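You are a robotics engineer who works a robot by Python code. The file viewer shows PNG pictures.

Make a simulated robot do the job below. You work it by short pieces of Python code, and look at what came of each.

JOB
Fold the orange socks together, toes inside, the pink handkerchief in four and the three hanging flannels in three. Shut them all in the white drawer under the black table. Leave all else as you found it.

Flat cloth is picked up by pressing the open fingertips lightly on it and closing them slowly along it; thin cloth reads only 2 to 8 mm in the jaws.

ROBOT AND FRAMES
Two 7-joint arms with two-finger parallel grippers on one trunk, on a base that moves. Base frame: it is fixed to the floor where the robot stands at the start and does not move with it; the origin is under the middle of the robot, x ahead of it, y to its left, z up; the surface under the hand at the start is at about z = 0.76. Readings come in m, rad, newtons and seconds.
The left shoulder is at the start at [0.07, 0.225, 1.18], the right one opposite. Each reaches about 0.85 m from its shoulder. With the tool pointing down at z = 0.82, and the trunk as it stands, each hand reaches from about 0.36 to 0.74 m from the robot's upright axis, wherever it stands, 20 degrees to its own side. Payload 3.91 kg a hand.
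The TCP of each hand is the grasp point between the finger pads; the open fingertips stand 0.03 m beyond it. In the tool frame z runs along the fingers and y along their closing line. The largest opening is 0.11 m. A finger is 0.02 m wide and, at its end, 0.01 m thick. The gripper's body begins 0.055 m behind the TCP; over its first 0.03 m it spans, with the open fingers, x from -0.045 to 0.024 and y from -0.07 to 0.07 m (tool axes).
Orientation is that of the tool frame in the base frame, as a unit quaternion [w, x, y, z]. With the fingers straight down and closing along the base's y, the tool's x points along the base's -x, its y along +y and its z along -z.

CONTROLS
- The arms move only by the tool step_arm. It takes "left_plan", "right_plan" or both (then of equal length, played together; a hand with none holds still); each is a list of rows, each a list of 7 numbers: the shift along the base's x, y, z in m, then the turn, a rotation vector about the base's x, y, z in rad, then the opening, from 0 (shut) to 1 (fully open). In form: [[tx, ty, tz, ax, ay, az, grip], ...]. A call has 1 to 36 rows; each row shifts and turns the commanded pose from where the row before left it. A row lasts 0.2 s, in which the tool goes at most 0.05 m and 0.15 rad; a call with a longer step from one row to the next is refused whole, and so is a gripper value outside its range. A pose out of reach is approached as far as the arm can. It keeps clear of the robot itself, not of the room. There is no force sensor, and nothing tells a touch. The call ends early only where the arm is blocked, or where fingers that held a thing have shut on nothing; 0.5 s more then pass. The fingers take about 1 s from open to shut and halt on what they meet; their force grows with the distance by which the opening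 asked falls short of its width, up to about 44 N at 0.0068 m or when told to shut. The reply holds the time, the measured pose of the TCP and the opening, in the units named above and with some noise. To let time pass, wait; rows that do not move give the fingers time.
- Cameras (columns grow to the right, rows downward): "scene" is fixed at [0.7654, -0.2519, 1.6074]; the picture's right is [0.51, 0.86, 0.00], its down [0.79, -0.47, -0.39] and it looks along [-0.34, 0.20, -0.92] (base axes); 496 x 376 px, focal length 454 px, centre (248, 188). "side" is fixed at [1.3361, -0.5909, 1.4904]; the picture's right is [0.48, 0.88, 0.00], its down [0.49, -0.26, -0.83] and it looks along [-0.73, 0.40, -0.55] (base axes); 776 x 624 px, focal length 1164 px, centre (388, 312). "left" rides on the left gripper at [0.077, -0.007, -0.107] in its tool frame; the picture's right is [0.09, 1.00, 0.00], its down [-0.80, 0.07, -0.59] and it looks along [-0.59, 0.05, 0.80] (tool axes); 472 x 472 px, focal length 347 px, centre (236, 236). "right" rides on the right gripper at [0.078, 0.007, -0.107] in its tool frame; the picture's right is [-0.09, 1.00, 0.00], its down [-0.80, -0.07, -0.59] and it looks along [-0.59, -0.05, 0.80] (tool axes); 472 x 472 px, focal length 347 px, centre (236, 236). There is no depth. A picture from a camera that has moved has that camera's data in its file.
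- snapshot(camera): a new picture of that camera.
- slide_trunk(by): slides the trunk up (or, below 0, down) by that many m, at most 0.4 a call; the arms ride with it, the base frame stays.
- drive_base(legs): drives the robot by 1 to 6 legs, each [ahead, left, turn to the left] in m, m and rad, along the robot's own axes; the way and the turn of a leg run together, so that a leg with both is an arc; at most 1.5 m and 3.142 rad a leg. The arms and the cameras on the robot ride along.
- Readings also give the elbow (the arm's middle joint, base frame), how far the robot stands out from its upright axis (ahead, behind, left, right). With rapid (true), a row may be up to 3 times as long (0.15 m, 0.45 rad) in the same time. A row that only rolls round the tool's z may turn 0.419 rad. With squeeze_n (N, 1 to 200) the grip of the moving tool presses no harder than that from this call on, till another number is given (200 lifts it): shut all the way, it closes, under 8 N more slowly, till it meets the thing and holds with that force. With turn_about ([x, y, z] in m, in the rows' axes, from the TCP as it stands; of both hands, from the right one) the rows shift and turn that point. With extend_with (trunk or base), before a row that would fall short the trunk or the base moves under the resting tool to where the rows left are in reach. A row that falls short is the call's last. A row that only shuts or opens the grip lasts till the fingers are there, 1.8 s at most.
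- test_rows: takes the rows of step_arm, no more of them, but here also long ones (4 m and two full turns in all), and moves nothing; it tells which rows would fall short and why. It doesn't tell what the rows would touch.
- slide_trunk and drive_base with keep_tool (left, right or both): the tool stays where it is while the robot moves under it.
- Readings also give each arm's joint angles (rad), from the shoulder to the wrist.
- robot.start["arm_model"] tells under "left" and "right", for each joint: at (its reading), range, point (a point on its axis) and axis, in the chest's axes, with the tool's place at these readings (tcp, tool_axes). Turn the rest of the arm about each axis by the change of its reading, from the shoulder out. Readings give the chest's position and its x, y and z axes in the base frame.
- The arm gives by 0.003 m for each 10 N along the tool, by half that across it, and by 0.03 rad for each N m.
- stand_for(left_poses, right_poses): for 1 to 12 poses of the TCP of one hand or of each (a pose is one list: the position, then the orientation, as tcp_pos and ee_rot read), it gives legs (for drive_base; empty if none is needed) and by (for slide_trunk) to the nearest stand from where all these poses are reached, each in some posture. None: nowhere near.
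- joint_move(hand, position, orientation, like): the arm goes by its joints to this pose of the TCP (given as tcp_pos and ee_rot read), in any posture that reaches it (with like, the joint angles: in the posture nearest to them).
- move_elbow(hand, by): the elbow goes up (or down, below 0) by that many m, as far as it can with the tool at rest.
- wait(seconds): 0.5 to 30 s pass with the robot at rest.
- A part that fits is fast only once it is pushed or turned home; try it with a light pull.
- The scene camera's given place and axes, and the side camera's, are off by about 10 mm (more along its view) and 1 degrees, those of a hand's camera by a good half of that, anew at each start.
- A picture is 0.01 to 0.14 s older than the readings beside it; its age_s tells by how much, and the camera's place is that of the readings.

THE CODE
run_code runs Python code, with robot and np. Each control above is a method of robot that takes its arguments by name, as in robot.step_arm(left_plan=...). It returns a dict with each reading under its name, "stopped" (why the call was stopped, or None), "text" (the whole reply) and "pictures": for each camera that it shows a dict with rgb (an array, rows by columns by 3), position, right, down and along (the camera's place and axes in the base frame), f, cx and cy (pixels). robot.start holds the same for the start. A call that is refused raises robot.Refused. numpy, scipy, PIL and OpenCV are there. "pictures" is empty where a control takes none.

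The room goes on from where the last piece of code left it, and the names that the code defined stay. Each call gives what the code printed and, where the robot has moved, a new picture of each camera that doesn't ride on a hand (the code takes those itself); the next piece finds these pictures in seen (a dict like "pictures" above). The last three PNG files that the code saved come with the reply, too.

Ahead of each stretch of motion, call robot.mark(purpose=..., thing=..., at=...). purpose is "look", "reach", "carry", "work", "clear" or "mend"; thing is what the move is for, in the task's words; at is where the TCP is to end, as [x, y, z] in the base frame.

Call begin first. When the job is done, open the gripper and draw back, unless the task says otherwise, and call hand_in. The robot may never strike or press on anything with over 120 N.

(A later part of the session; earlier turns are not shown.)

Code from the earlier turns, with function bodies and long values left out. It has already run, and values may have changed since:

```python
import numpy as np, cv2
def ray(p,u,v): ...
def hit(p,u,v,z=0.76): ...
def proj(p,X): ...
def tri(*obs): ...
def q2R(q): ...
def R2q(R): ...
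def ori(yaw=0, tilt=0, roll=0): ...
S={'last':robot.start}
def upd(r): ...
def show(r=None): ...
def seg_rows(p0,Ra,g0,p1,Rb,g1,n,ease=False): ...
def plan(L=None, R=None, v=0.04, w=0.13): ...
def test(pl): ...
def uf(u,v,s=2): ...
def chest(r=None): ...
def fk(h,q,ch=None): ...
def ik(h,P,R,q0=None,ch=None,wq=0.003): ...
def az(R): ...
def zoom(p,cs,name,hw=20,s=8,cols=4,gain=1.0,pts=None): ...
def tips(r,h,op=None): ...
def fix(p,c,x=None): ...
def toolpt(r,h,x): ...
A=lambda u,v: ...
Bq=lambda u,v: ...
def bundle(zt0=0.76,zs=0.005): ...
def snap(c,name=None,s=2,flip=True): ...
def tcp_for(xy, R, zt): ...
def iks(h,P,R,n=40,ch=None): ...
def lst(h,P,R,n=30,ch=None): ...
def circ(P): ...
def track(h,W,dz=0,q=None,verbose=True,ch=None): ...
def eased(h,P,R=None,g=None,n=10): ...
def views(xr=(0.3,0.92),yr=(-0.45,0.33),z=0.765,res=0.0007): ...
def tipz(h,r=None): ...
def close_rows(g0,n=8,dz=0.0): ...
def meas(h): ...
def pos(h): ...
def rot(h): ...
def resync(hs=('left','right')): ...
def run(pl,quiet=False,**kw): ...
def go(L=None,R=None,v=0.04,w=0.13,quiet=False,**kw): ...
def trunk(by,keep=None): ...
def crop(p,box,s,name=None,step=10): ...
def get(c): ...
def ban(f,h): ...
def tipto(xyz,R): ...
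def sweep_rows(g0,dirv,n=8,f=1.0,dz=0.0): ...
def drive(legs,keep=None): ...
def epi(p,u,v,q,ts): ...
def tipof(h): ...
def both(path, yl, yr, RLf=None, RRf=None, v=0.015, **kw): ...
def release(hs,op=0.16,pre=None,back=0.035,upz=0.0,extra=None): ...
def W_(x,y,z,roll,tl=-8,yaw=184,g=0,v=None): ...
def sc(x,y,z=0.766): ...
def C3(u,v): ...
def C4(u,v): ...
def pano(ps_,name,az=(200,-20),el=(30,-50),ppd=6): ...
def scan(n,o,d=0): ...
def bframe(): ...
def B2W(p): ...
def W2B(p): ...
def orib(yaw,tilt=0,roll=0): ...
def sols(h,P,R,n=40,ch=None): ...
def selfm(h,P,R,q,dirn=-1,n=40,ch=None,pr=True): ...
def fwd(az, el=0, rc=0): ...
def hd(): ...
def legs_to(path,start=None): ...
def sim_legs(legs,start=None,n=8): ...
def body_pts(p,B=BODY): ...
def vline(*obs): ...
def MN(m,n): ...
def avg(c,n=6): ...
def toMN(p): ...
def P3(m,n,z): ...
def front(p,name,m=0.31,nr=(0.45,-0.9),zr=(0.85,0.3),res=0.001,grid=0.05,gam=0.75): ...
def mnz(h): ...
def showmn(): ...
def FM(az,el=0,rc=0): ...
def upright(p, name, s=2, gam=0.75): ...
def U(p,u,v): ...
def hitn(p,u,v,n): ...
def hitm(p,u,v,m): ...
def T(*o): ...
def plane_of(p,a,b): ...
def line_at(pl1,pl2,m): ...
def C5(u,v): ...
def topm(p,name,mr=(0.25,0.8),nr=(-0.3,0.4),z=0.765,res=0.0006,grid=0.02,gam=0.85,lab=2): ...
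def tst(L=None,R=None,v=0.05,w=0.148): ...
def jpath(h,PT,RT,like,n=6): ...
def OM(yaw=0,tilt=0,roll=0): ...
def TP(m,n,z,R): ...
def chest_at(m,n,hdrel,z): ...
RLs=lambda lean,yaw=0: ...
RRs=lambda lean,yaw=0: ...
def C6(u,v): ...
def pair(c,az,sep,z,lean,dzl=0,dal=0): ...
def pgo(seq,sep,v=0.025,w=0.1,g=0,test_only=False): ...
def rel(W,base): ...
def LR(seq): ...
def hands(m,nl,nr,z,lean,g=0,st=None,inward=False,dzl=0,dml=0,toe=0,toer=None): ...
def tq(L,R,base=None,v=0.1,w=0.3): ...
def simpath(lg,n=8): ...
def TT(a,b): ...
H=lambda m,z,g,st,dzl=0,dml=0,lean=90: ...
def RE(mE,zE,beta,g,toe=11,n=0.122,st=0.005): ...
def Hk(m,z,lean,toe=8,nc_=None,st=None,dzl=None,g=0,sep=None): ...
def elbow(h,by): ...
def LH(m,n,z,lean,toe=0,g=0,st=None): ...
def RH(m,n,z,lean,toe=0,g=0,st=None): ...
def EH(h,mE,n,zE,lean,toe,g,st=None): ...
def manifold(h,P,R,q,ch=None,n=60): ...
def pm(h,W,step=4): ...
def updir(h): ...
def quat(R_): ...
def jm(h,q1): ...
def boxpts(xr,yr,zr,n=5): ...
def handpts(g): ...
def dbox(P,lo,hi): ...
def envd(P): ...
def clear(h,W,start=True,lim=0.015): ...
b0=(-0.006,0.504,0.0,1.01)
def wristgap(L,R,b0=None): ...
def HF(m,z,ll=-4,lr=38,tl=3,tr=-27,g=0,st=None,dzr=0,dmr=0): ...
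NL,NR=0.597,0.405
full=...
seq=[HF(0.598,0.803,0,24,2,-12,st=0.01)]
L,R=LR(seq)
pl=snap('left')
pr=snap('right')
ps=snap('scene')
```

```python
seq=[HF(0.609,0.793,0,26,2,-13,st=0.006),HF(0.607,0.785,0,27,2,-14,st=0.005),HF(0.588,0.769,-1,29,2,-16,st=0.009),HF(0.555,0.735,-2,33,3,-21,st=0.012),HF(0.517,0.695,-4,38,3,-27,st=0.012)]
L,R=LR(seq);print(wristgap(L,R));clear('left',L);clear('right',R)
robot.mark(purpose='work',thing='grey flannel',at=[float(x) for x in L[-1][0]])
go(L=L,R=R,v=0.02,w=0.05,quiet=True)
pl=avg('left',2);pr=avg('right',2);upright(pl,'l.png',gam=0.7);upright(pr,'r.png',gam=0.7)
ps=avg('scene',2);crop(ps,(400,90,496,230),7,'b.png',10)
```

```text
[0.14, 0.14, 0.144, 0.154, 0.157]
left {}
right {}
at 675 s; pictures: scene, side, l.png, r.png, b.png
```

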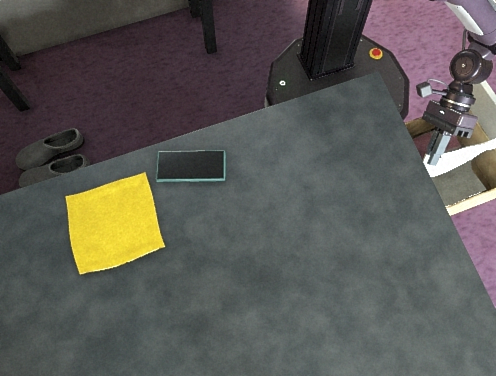

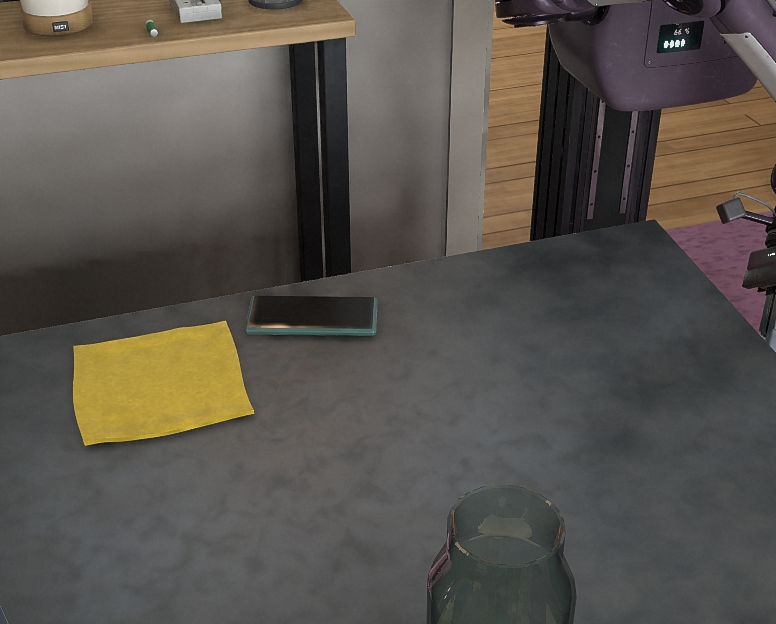

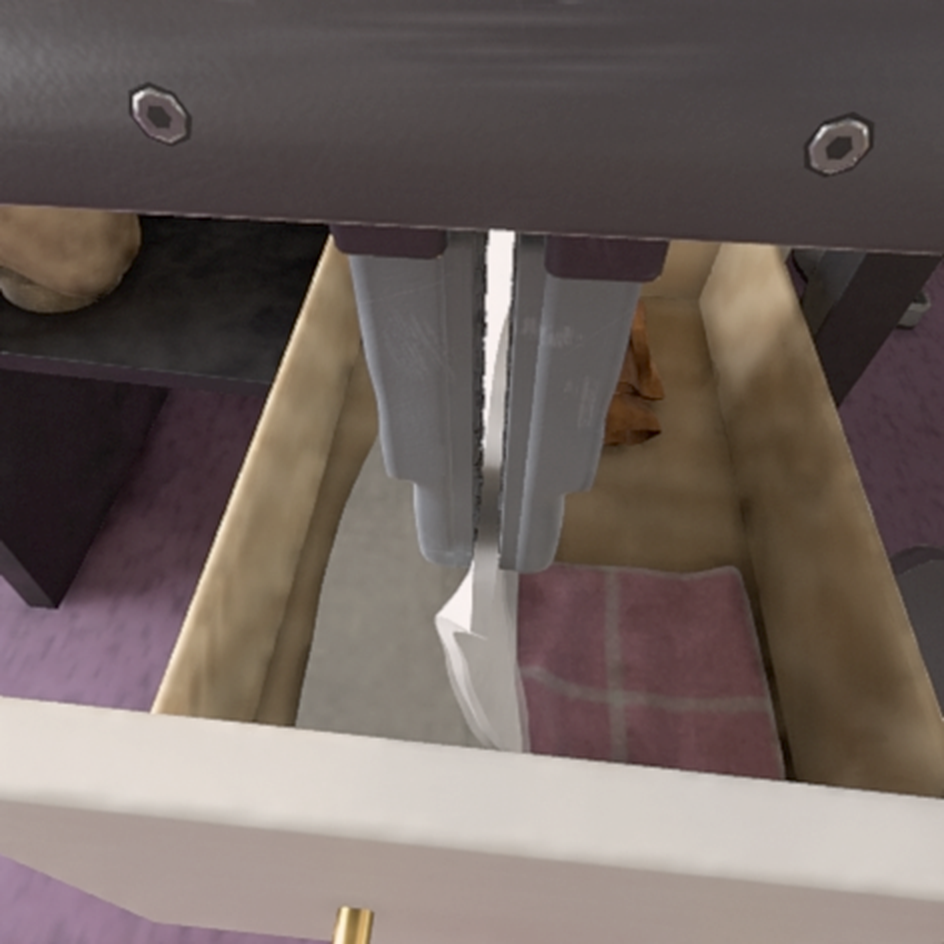

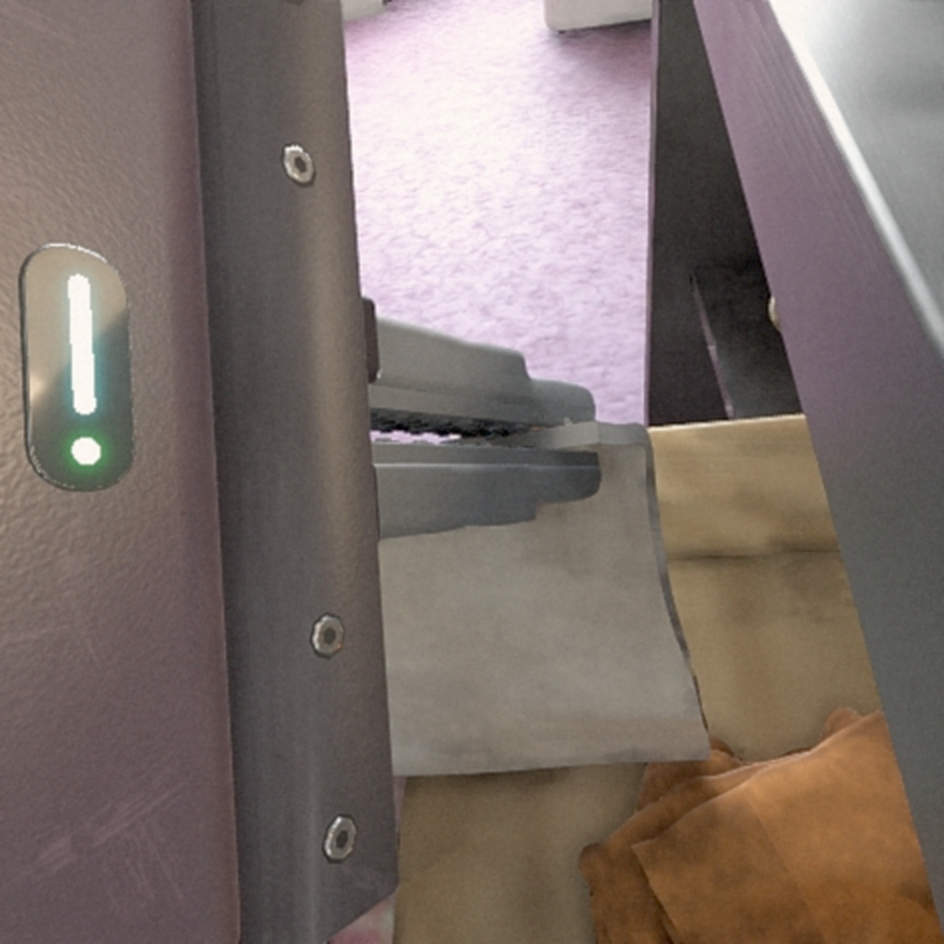

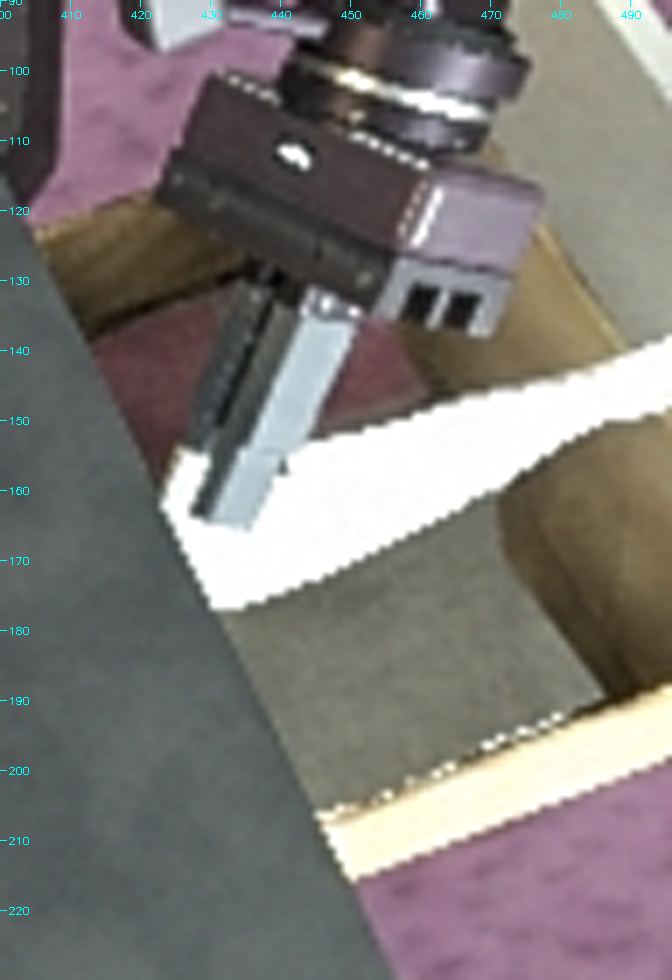

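```python
print('free edge',[toMN(hit(*U(pl,*uv),0.516)).tolist() for uv in [(298,722),(318,610),(340,520),(358,478),(380,436)]])
print('far wall foot',[toMN(hit(*U(pl,*uv),0.512)).tolist() for uv in [(254,720),(300,540),(345,380)]])
print('bend (right cam)',[[toMN(hit(*U(pr,*uv),z)).tolist() for uv in [(709,758),(560,767),(400,774)]] for z in (0.52,0.53)])
print('bend (left cam)',[toMN(hit(*U(pl,*uv),0.525)).tolist() for uv in [(528,750),(518,600)]])
print('scene',[toMN(hit(ps,*uv,0.516)).tolist() for uv in [(486,190),(472,168),(470,196),(450,205)]])
topm(pl,'t.png',(0.44,0.63),(0.33,0.66),0.516,0.0004,0.02)
print(pos('right'),toMN(pr['position']))
```

```text
free edge [[0.581, 0.583, 0.516], [0.585, 0.532, 0.516], [0.586, 0.481, 0.516], [0.582, 0.453, 0.516], [0.576, 0.422, 0.516]]
far wall foot [[0.6, 0.583, 0.512], [0.603, 0.493, 0.512], [0.605, 0.377, 0.512]]
bend (right cam) [[[0.504, 0.357, 0.52], [0.501, 0.415, 0.52], [0.499, 0.482, 0.52]], [[0.501, 0.358, 0.53], [0.498, 0.415, 0.53], [0.496, 0.479, 0.53]]]
bend (left cam) [[0.487, 0.586, 0.525], [0.494, 0.519, 0.525]]
scene [[0.581, 0.608, 0.516], [0.513, 0.607, 0.516], [0.582, 0.56, 0.516], [0.586, 0.498, 0.516]]
[0.56277078 0.33026513 0.71606368] [0.409 0.399 0.812]
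at 675 s; pictures: t.png
```

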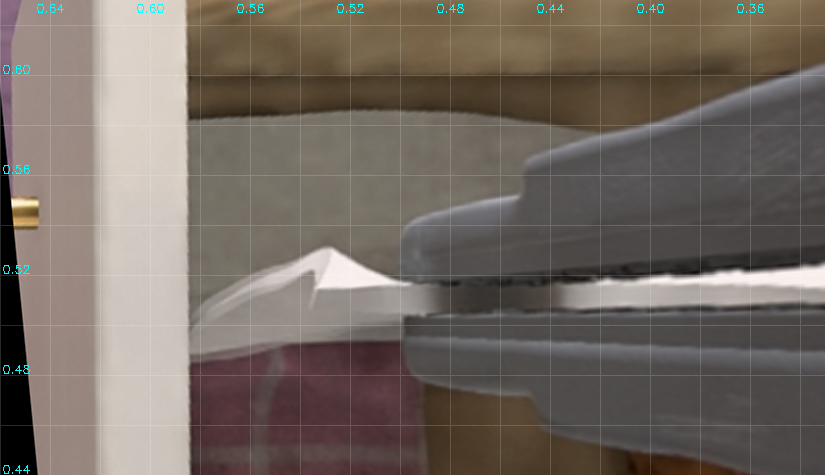

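```python
seq=[HF(0.522,0.682,st=0.008),HF(0.55,0.655,st=0.011),HF(0.578,0.627,st=0.011),HF(0.594,0.608,st=0.009)]
L,R=LR(seq);print(wristgap(L,R));clear('left',L);clear('right',R)
robot.mark(purpose='work',thing='grey flannel',at=[float(x) for x in L[-1][0]])
go(L=L,R=R,v=0.02,w=0.05,quiet=True)
pl=avg('left',2);pr=avg('right',2);upright(pl,'l.png',gam=0.7);upright(pr,'r.png',gam=0.7)
ps=avg('scene',2);crop(ps,(400,90,496,230),7,'b.png',10)
```

```text
[0.157, 0.157, 0.15, 0.141]
left {('body', 'panel'): (0.012, 4), ('tip', 'far'): (0.012, 4)}
right {('cam', 'table'): (0.01, 3), ('tip', 'far'): (0.01, 4)}
at 678 s; pictures: scene, side, l.png, r.png, b.png
```

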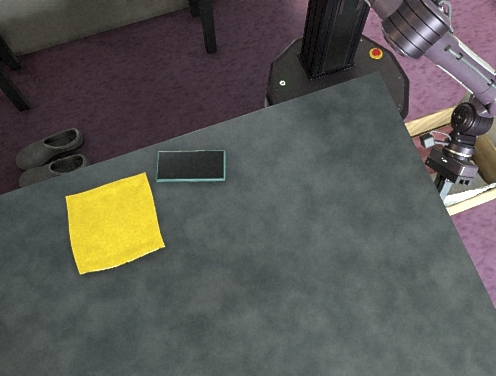

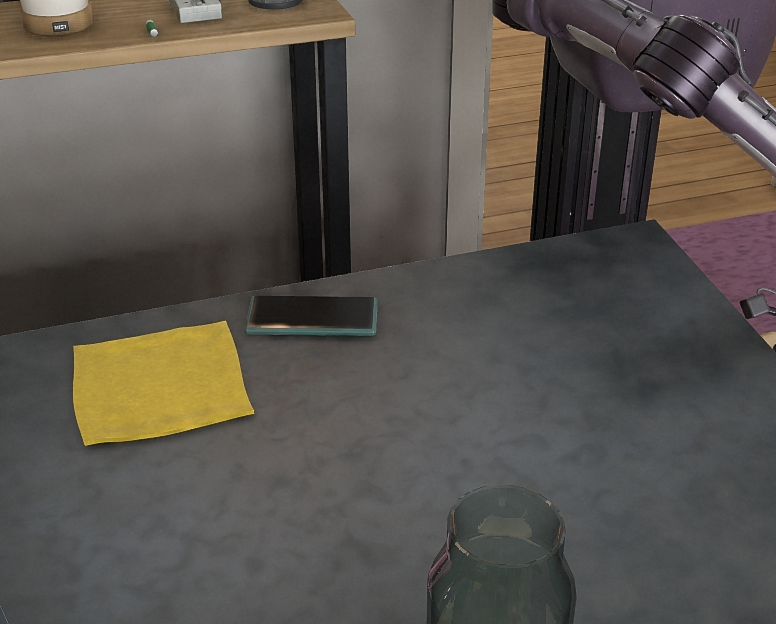

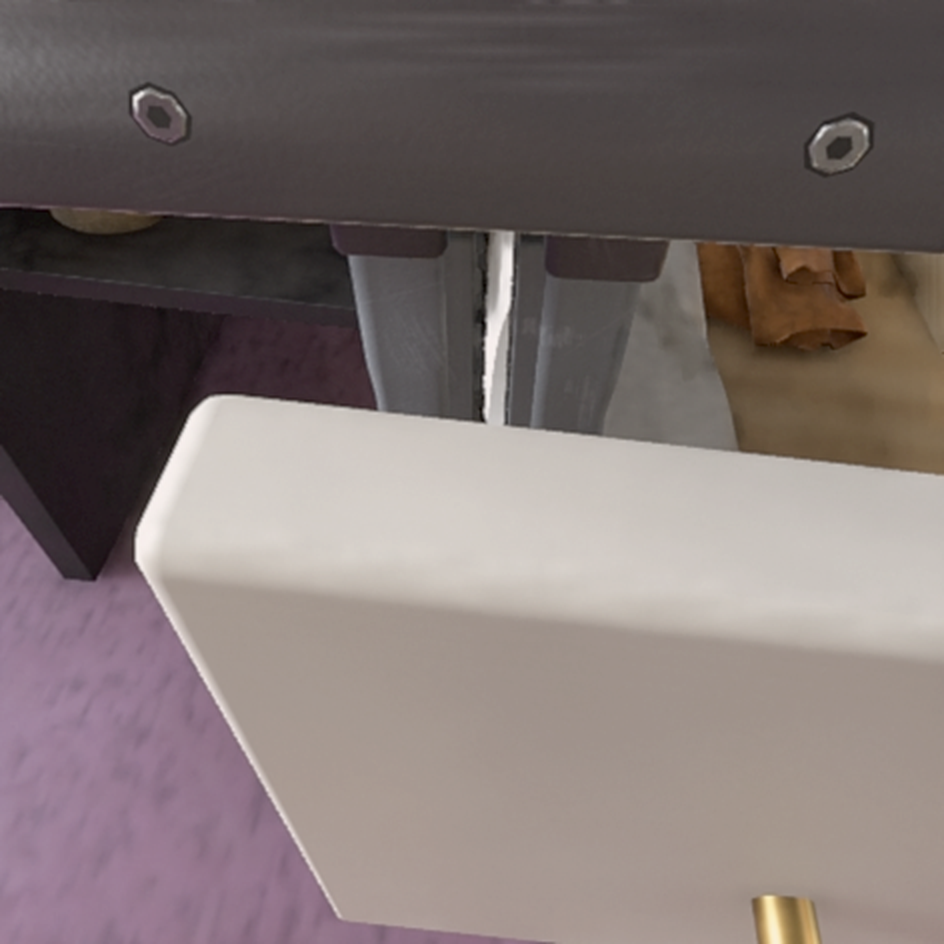

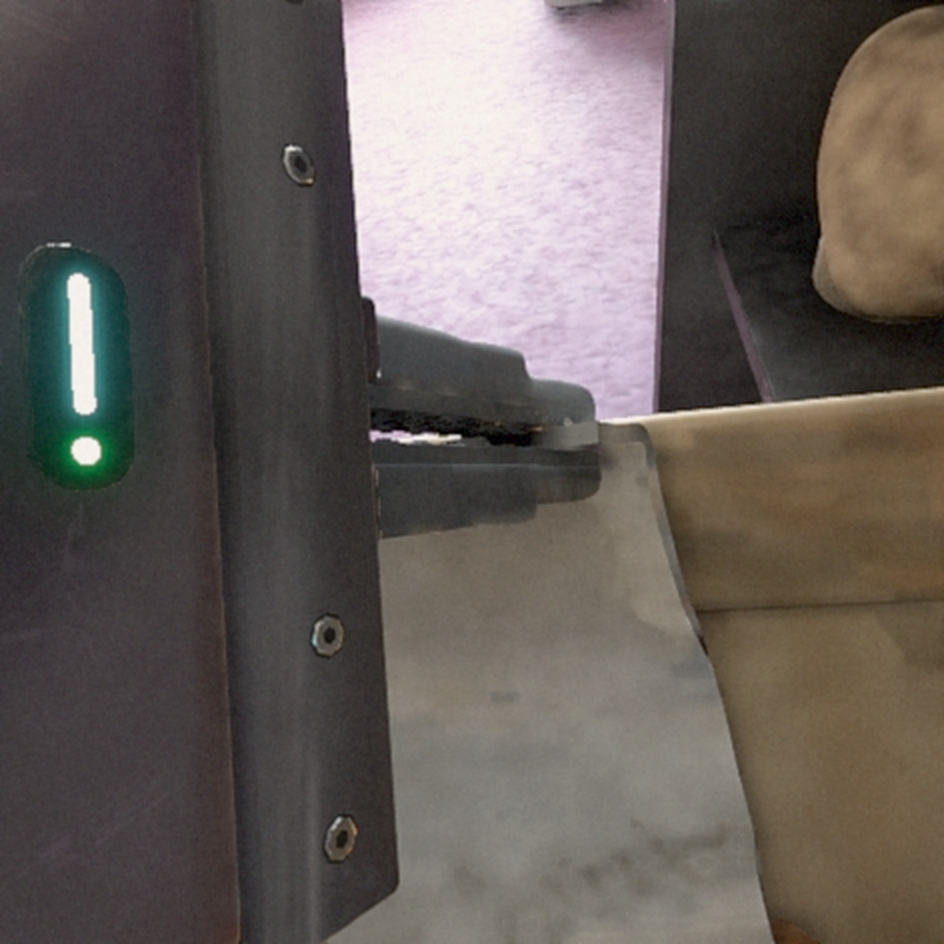

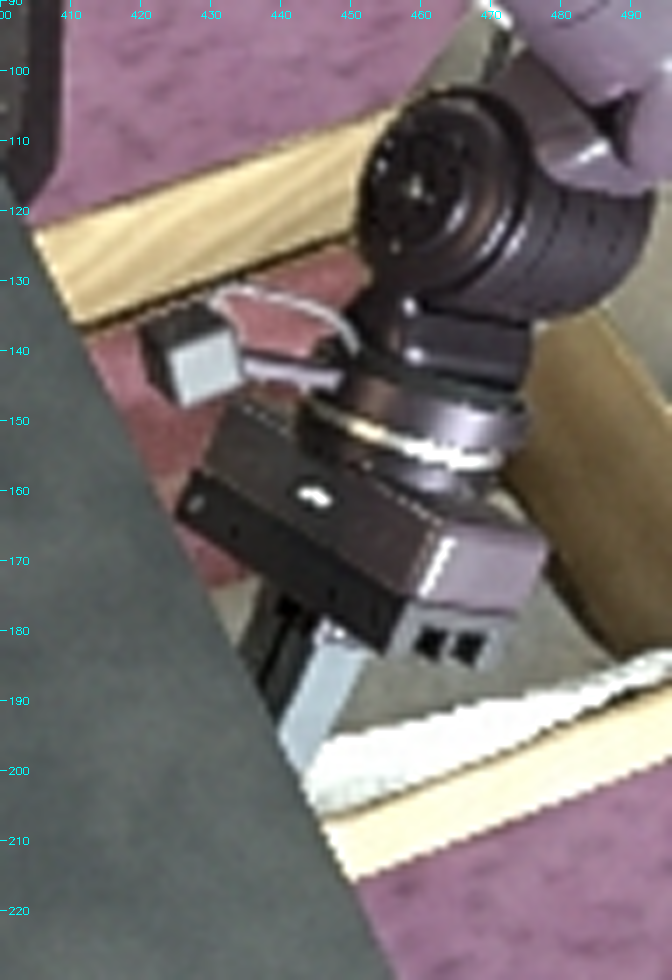

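```python
print('fold1',[toMN(hit(*U(pl,*uv),0.521)).tolist() for uv in [(697,245),(707,340),(738,450)]])
print('fold1 scene',[toMN(hit(ps,*uv,0.521)).tolist() for uv in [(431,174),(435,172),(470,157)]])
print('bend2',[toMN(hit(*U(pr,*uv),0.523)).tolist() for uv in [(707,657),(600,655),(400,690)]])
print('side edge',[toMN(hit(*U(pr,*uv),0.523)).tolist() for uv in [(735,760),(755,860),(772,940)]])
```

```text
fold1 [[0.496, 0.344, 0.521], [0.501, 0.422, 0.521], [0.497, 0.488, 0.521]]
fold1 scene [[0.492, 0.493, 0.521], [0.49, 0.506, 0.521], [0.484, 0.616, 0.521]]
bend2 [[0.581, 0.365, 0.523], [0.583, 0.396, 0.523], [0.574, 0.459, 0.523]]
side edge [[0.551, 0.363, 0.523], [0.527, 0.363, 0.523], [0.511, 0.363, 0.523]]
at 678 s; pictures: none, as the robot has not moved
```

```python
seq=[HF(0.585,0.599,st=0.007),HF(0.565,0.585,-2,37,st=0.008),HF(0.548,0.577,0,36,st=0.008),(LH(0.541,0.592,0.577,3,2,0,0.008),RH(0.516,0.405,0.541,33,-26,0,0.009))]
L,R=LR(seq);print(wristgap(L,R));clear('left',L);clear('right',R)
robot.mark(purpose='work',thing='grey flannel',at=[float(x) for x in R[-1][0]])
go(L=L,R=R,v=0.02,w=0.05,quiet=True)
pr=avg('right',2);upright(pr,'r.png',gam=0.7)
ps=avg('scene',2);crop(ps,(400,90,496,230),7,'b.png',10)
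```

```text
[0.147, 0.145, 0.137, 0.141]
left {('body', 'panel'): (0.008, 3), ('tip', 'far'): (0.004, 1), ('finger', 'far'): (0.014, 2), ('finger', 'front'): (0.013, 3), ('cam', 'panel'): (0.014, 4)}
right {('cam', 'table'): (0.013, 4), ('tip', 'far'): (0.008, 2)}
at 682 s; pictures: scene, side, r.png, b.png
```

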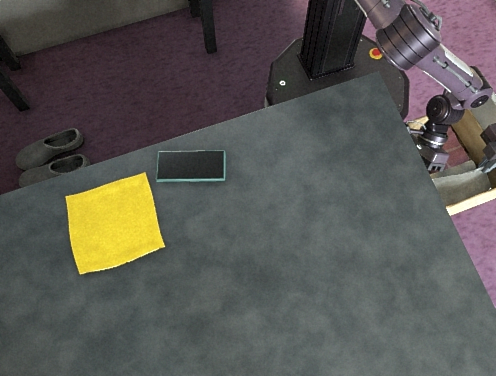

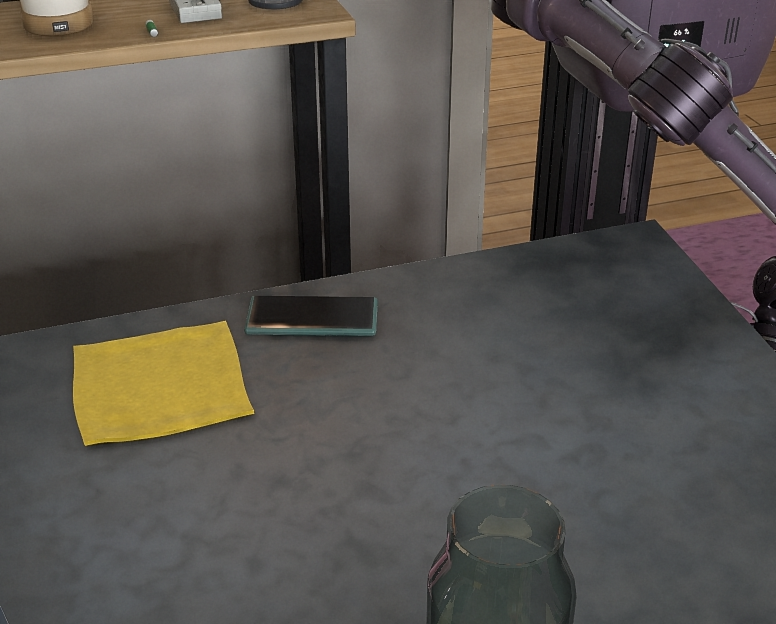

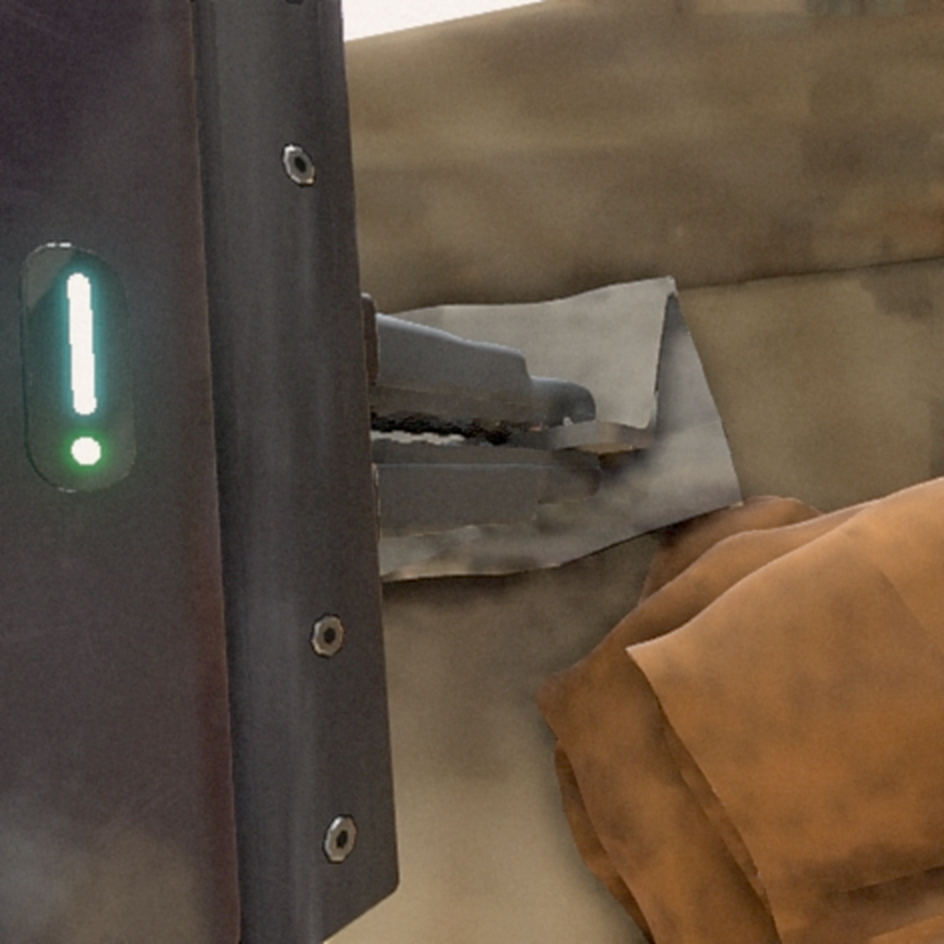

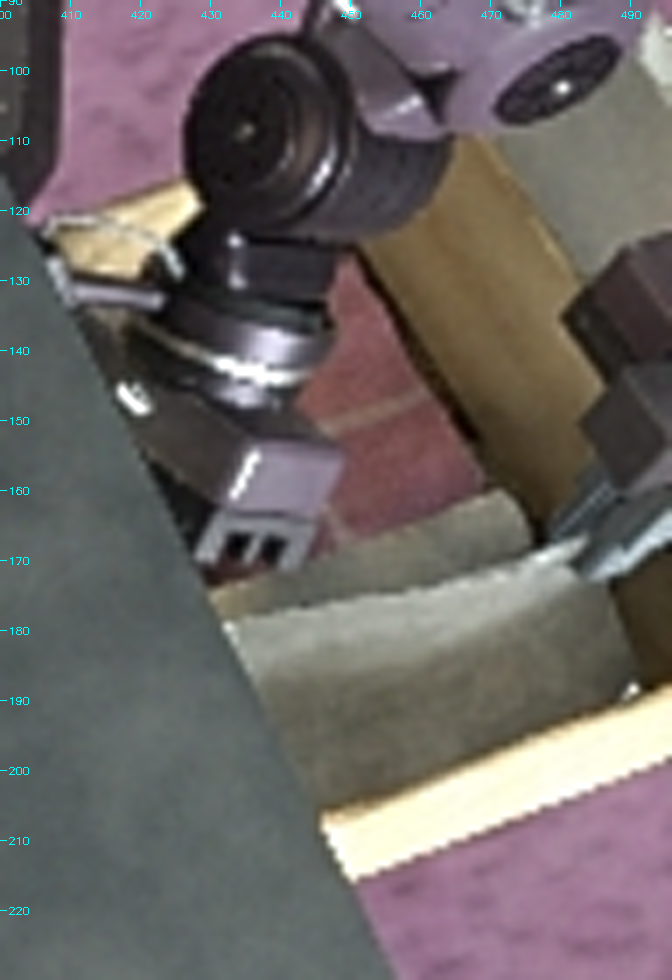

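```python
print('fold2',toMN(hit(*U(pr,670,280),0.526)),toMN(hit(*U(pr,450,305),0.526)),'fold1',toMN(hit(*U(pr,742,503),0.523)),toMN(hit(*U(pr,400,580),0.52)))
l0=lambda g,dm=0,z=0.577,st=None,n=0.592: LH(0.541+dm,n,z,3,2,g,st)
r0=lambda g,dm=0,dn=0,z=0.541,st=None,lean=33,toe=-26: RH(0.516+dm,0.405+dn,z,lean,toe,g,st)
L=[l0(0.15)]*3+[l0(0.16,-0.022,0.577,0.007),l0(0.16,-0.026,0.60,0.012),l0(0.2,-0.01,0.66,0.02,0.597)]
R=[r0(0)]*3+[r0(0,-0.001,-0.003,0.539),r0(0,-0.002,-0.009,0.536),r0(0,-0.002,-0.012,0.535)]
print(wristgap(L,R));clear('left',L);clear('right',R,lim=0.02)
```

```text
fold2 [0.585 0.368 0.526] [0.586 0.435 0.526] fold1 [0.508 0.362 0.523] [0.495 0.444 0.52 ]
[0.141, 0.141, 0.141, 0.123, 0.124, 0.143]
left {('cam', 'panel'): (0.014, 5)}
right {('tip', 'floor'): (0.013, 6), ('body', 'near'): (0.017, 6), ('cam', 'table'): (0.017, 6)}
at 682 s; pictures: none, as the robot has not moved
```

```python
l0=lambda g,dm=0,z=0.577,st=None,n=0.592,lean=3: LH(0.541+dm,n,z,lean,2,g,st)
L=[l0(0.15)]*3+[l0(0.16,-0.022,0.577,0.007,lean=-2),l0(0.16,-0.026,0.60,0.012,lean=-3),l0(0.2,-0.01,0.66,0.02,0.597,lean=-2)]
L+=[l0(0.2,-0.01,0.68,None,0.60,0),l0(0.22,-0.01,0.70,None,0.603,0),l0(0.24,-0.015,0.72,None,0.606,0),l0(0.26,-0.02,0.74,None,0.61,2),l0(0.3,-0.03,0.76,None,0.615,4)]
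R=[r0(0)]*3+[r0(0,-0.001,-0.003,0.539),r0(0,-0.002,-0.009,0.536),r0(0,-0.002,-0.012,0.535)]
R+=[r0(0.13,-0.002,-0.012,0.536)]*3+[r0(0.14,-0.016,-0.006,0.546,0.007),r0(0.2,-0.03,0.03,0.59,0.015,28,-22)]
print(wristgap(L,R));clear('left',L);clear('right',R,lim=0.02)
robot.mark(purpose='clear',thing='grey flannel',at=[float(x) for x in R[-1][0]])
go(L=L,R=R,v=0.025,w=0.06,quiet=True)
pl=avg('left',3);pr=avg('right',3);upright(pl,'l.png',gam=0.7);upright(pr,'r.png',gam=0.7)
ps=avg('scene',2);crop(ps,(400,90,496,230),7,'b.png',10)
```

```text
[0.141, 0.141, 0.141, 0.138, 0.139, 0.15, 0.149, 0.154, 0.157, 0.165, 0.147]
left {('cam', 'panel'): (0.014, 4)}
right {('tip', 'floor'): (0.01, 7), ('body', 'near'): (0.012, 11), ('cam', 'table'): (0.015, 11), ('finger', 'floor'): (0.019, 7)}
at 688 s; pictures: scene, side, l.png, r.png, b.png
```

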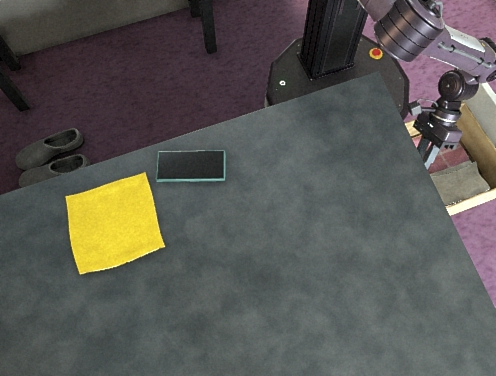

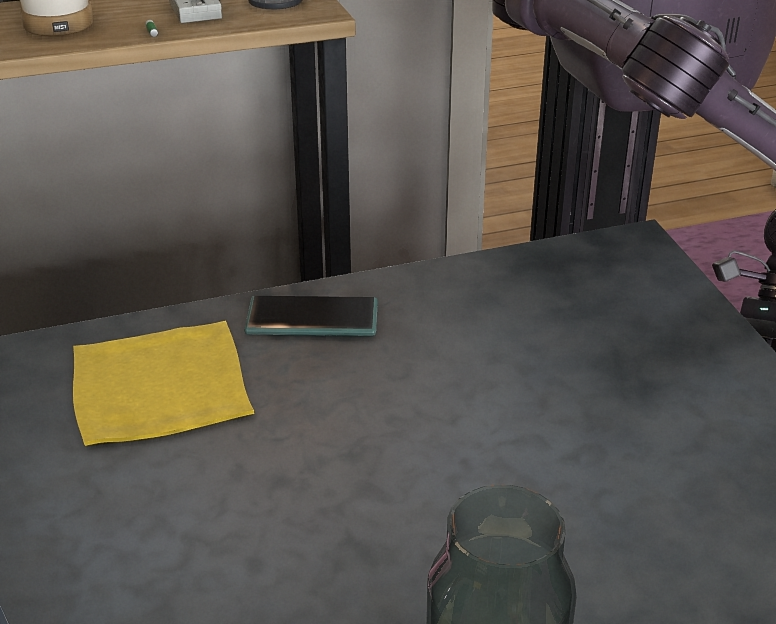

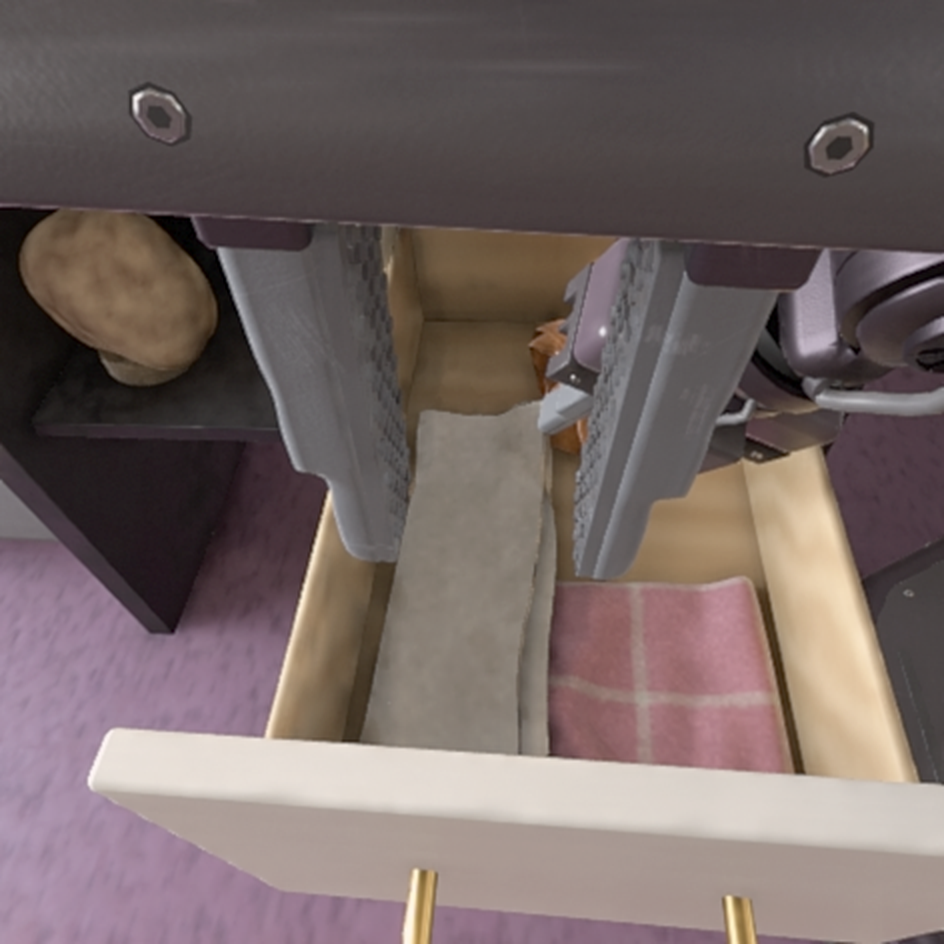

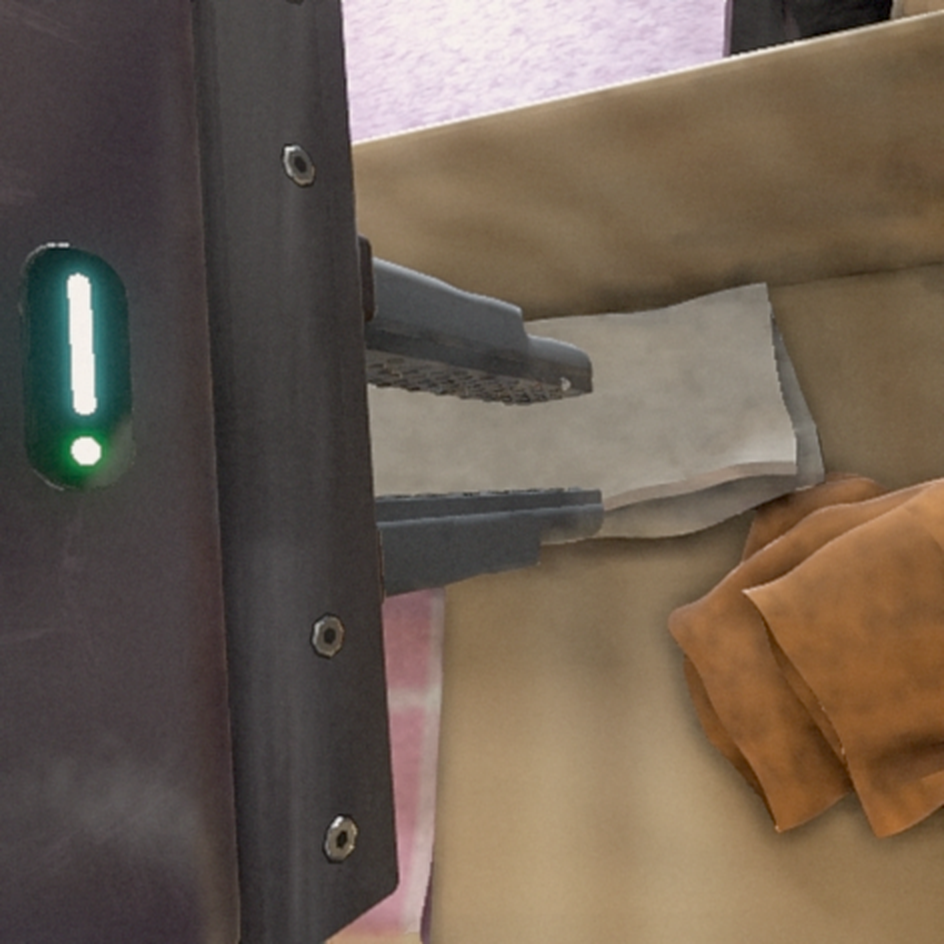

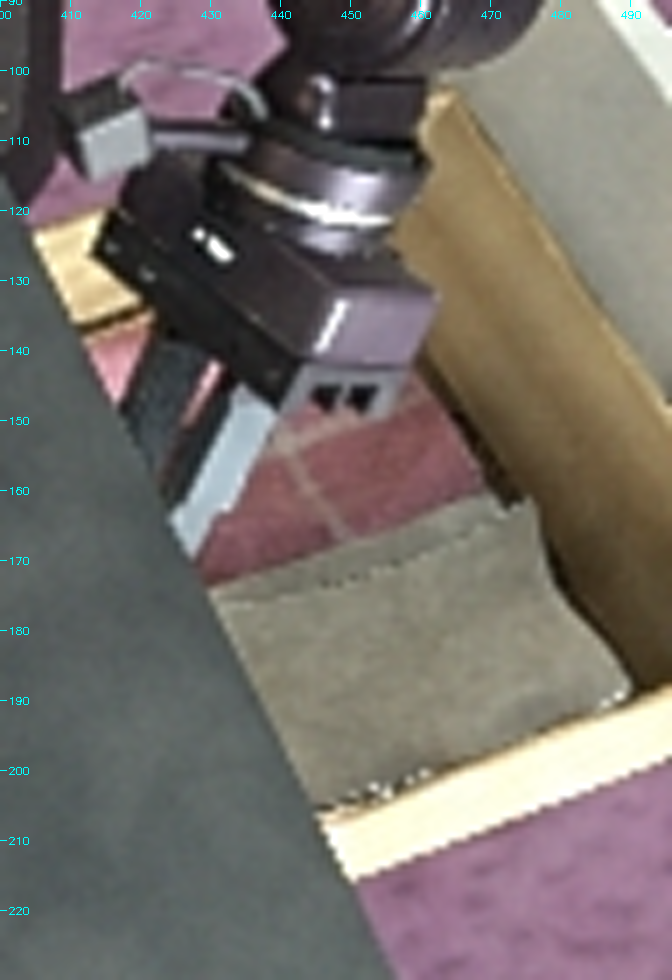

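```python
topm(pl,'t.png',(0.34,0.63),(0.24,0.66),0.524,0.0005,0.02)
def basemn():
    c=S['last']['robot x, y, heading'];b=toMN([c[0],c[1],0]);return b[0],b[1],np.degrees(c[2])+9.5
def ready():
    bm=basemn()
    L=[LH(0.505,0.618,0.775,10,6,0.33),LH(0.495,0.62,0.79,25,8,0.35),LH(bm[0]+0.47,bm[1]+0.115,0.795,55,12,0.35)]
    R=[RH(0.485,0.46,0.68,22,-10,0.3),RH(0.48,0.44,0.795,28,2,0.35),RH(bm[0]+0.47,bm[1]-0.115,0.795,55,12,0.35)]
    print(wristgap(L,R));clear('left',L);clear('right',R,lim=0.02);return L,R
L,R=ready();print(tq(L,R,v=0.04,w=0.13))
```

```text
[0.152, 0.198, 0.272]
left {}
right {('tip', 'table'): (0.018, 3), ('finger', 'table'): (0.016, 3)}
OK(11)
at 688 s; pictures: scene, side, t.png
```

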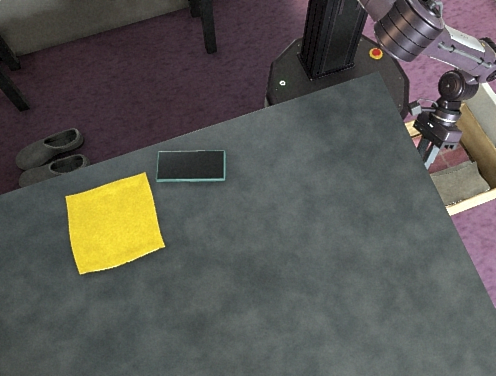

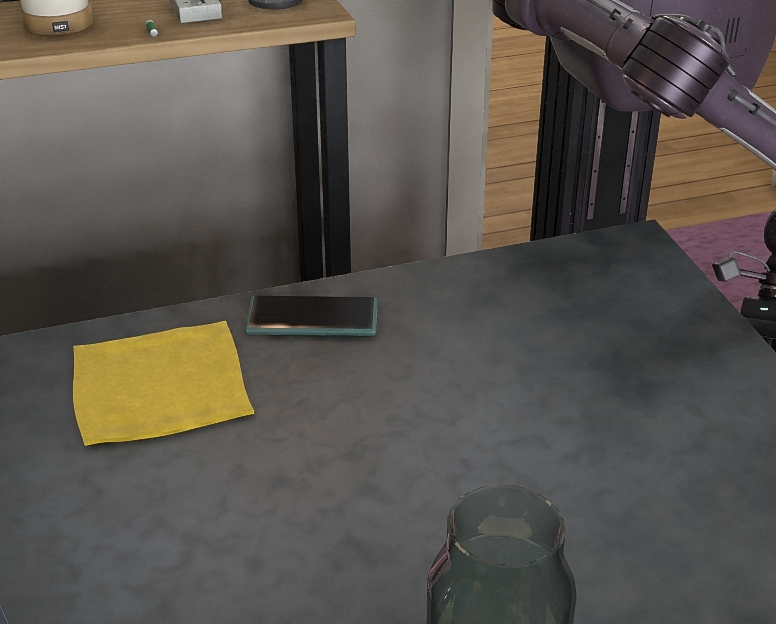

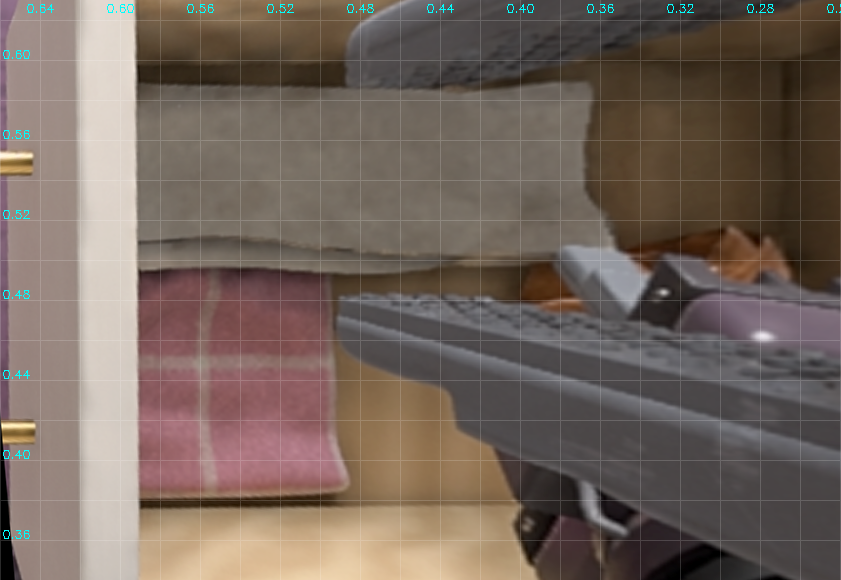

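```python
def ready():
    bm=basemn()
    L=[LH(0.505,0.618,0.775,10,6,0.33),LH(0.495,0.62,0.80,25,8,0.35),LH(bm[0]+0.472,bm[1]+0.115,0.805,55,12,0.35)]
    R=[RH(0.485,0.46,0.68,22,-10,0.3),RH(0.48,0.44,0.80,28,2,0.35),RH(bm[0]+0.472,bm[1]-0.115,0.805,55,12,0.35)]
    return L,R
L,R=ready()
robot.mark(purpose='reach',thing='green flannel',at=[float(x) for x in P3(0.25,-0.02,0.52)])
go(L=L,R=R,v=0.04,w=0.13,quiet=True)
pl=avg('left',2);pr=avg('right',2);upright(pr,'r.png',gam=0.7)
drive(legs_to([(*MN(-0.212,0.27),-9.5),(*MN(-0.218,-0.128),-9.5)]));showmn()
```

```text
left [ 0.2217 -0.0603  0.8203] yaw/tilt/roll [-110.4    6.9   55.5] open 0.0395 J [ 1.98  1.   -2.09  2.5  -0.78 -0.88  1.08] elb [0.074, 0.318, 1.072]
right [ 0.1792 -0.3006  0.8201] yaw/tilt/roll [ 89.5   6.8 -55.6] open 0.0384 J [ 2.05  0.96 -2.17  2.51 -0.78 -0.88  1.14] elb [-0.085, -0.597, 1.087]
base [-0.2386, -0.1023, -0.174] chest z 1.0102 t 695.2 stopped None
stands out [0.49, 0.26, 0.54, 0.54]
base mn [-0.218 -0.14 ] hd rel -0.5 L [ 0.229 -0.023  0.82 ] elb [0.02  0.326 1.072] R [ 0.226 -0.267  0.82 ] elb [ 0.015 -0.603  1.087]
at 695 s; pictures: scene, side, r.png
```

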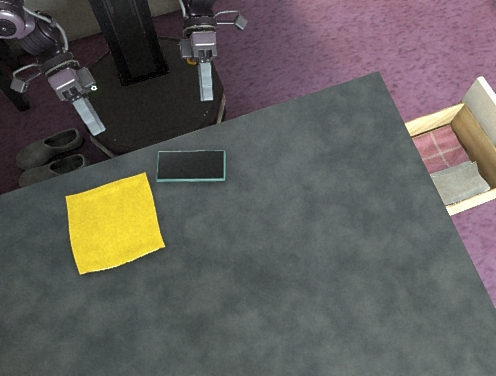

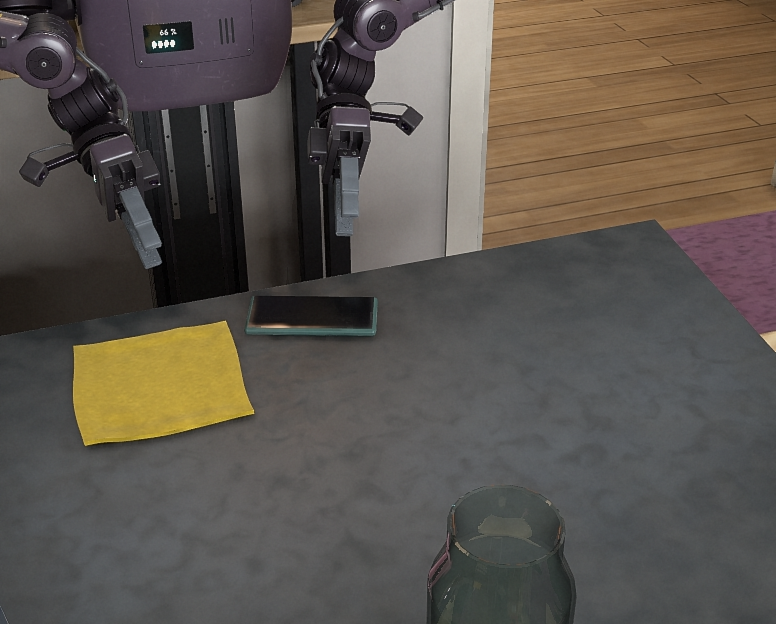

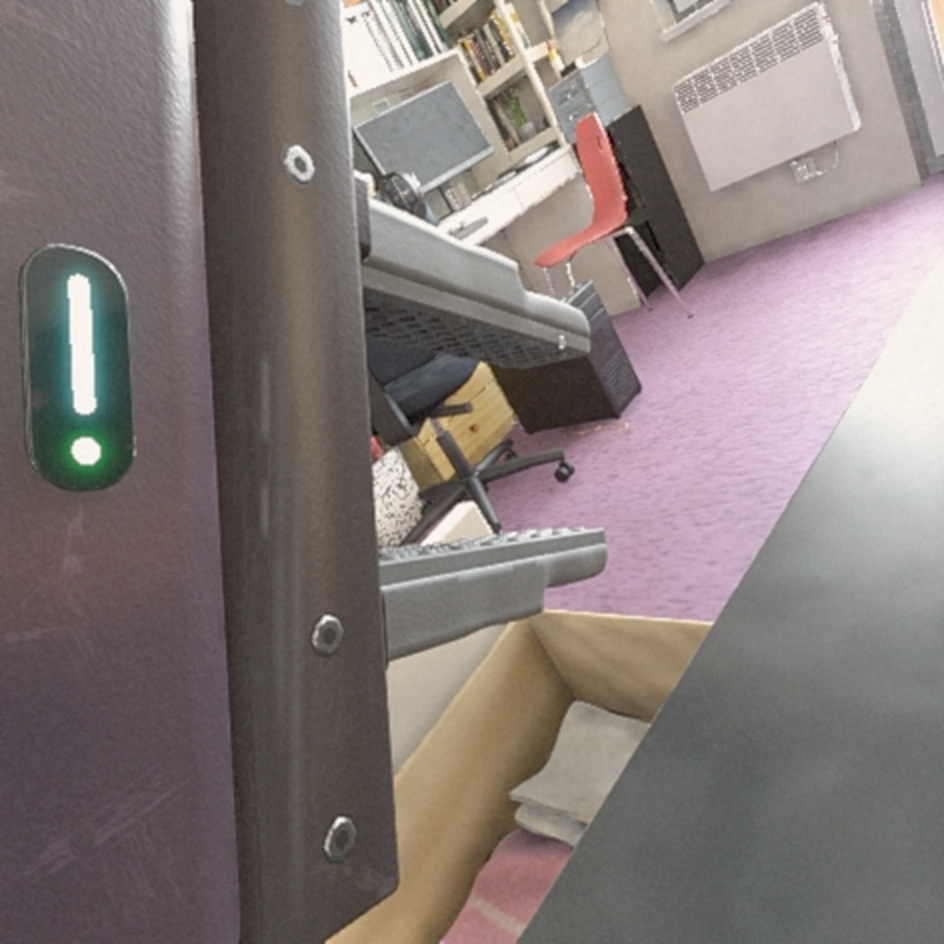

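```python
robot.mark(purpose='reach',thing='green flannel',at=[float(x) for x in P3(0.26,-0.04,0.45)])
trunk(-0.29)
pl0=avg('left',3);pr0=avg('right',3);upright(pl0,'l.png');upright(pr0,'r.png')
def flip(c,z1=0.46,l1=60,z2=0.455,t2=22,zp=0.478,mp=0.28,hw=0.095):
    L=[LH(0.266,c+0.115,z1,l1,12,0.35),LH(0.27,c+0.105,z2,105,t2,0.35),LH(mp,c+hw,zp,148,6,0.35)]
    R=[RH(0.266,c-0.115,z1,l1,12,0.35),RH(0.27,c-0.105,z2,105,t2,0.35),RH(mp,c-hw,zp,148,4,0.35)]
    return L,R
L,R=flip(-0.135);print(tq(L,R,v=0.04,w=0.13))
```

```text
left [ 0.2214 -0.0607  0.5305] yaw/tilt/roll [-110.4    6.9   55.5] open 0.0395 J [ 1.98  1.   -2.09  2.5  -0.78 -0.88  1.08] elb [0.074, 0.318, 0.782]
right [ 0.1794 -0.3004  0.5306] yaw/tilt/roll [ 89.6   6.8 -55.7] open 0.0384 J [ 2.05  0.96 -2.17  2.5  -0.77 -0.88  1.14] elb [-0.085, -0.5971, 0.797]
base [-0.2387, -0.1024, -0.174] chest z 0.7208 t 699.5 stopped None
OK(16)
at 699 s; pictures: scene, side, l.png, r.png
```

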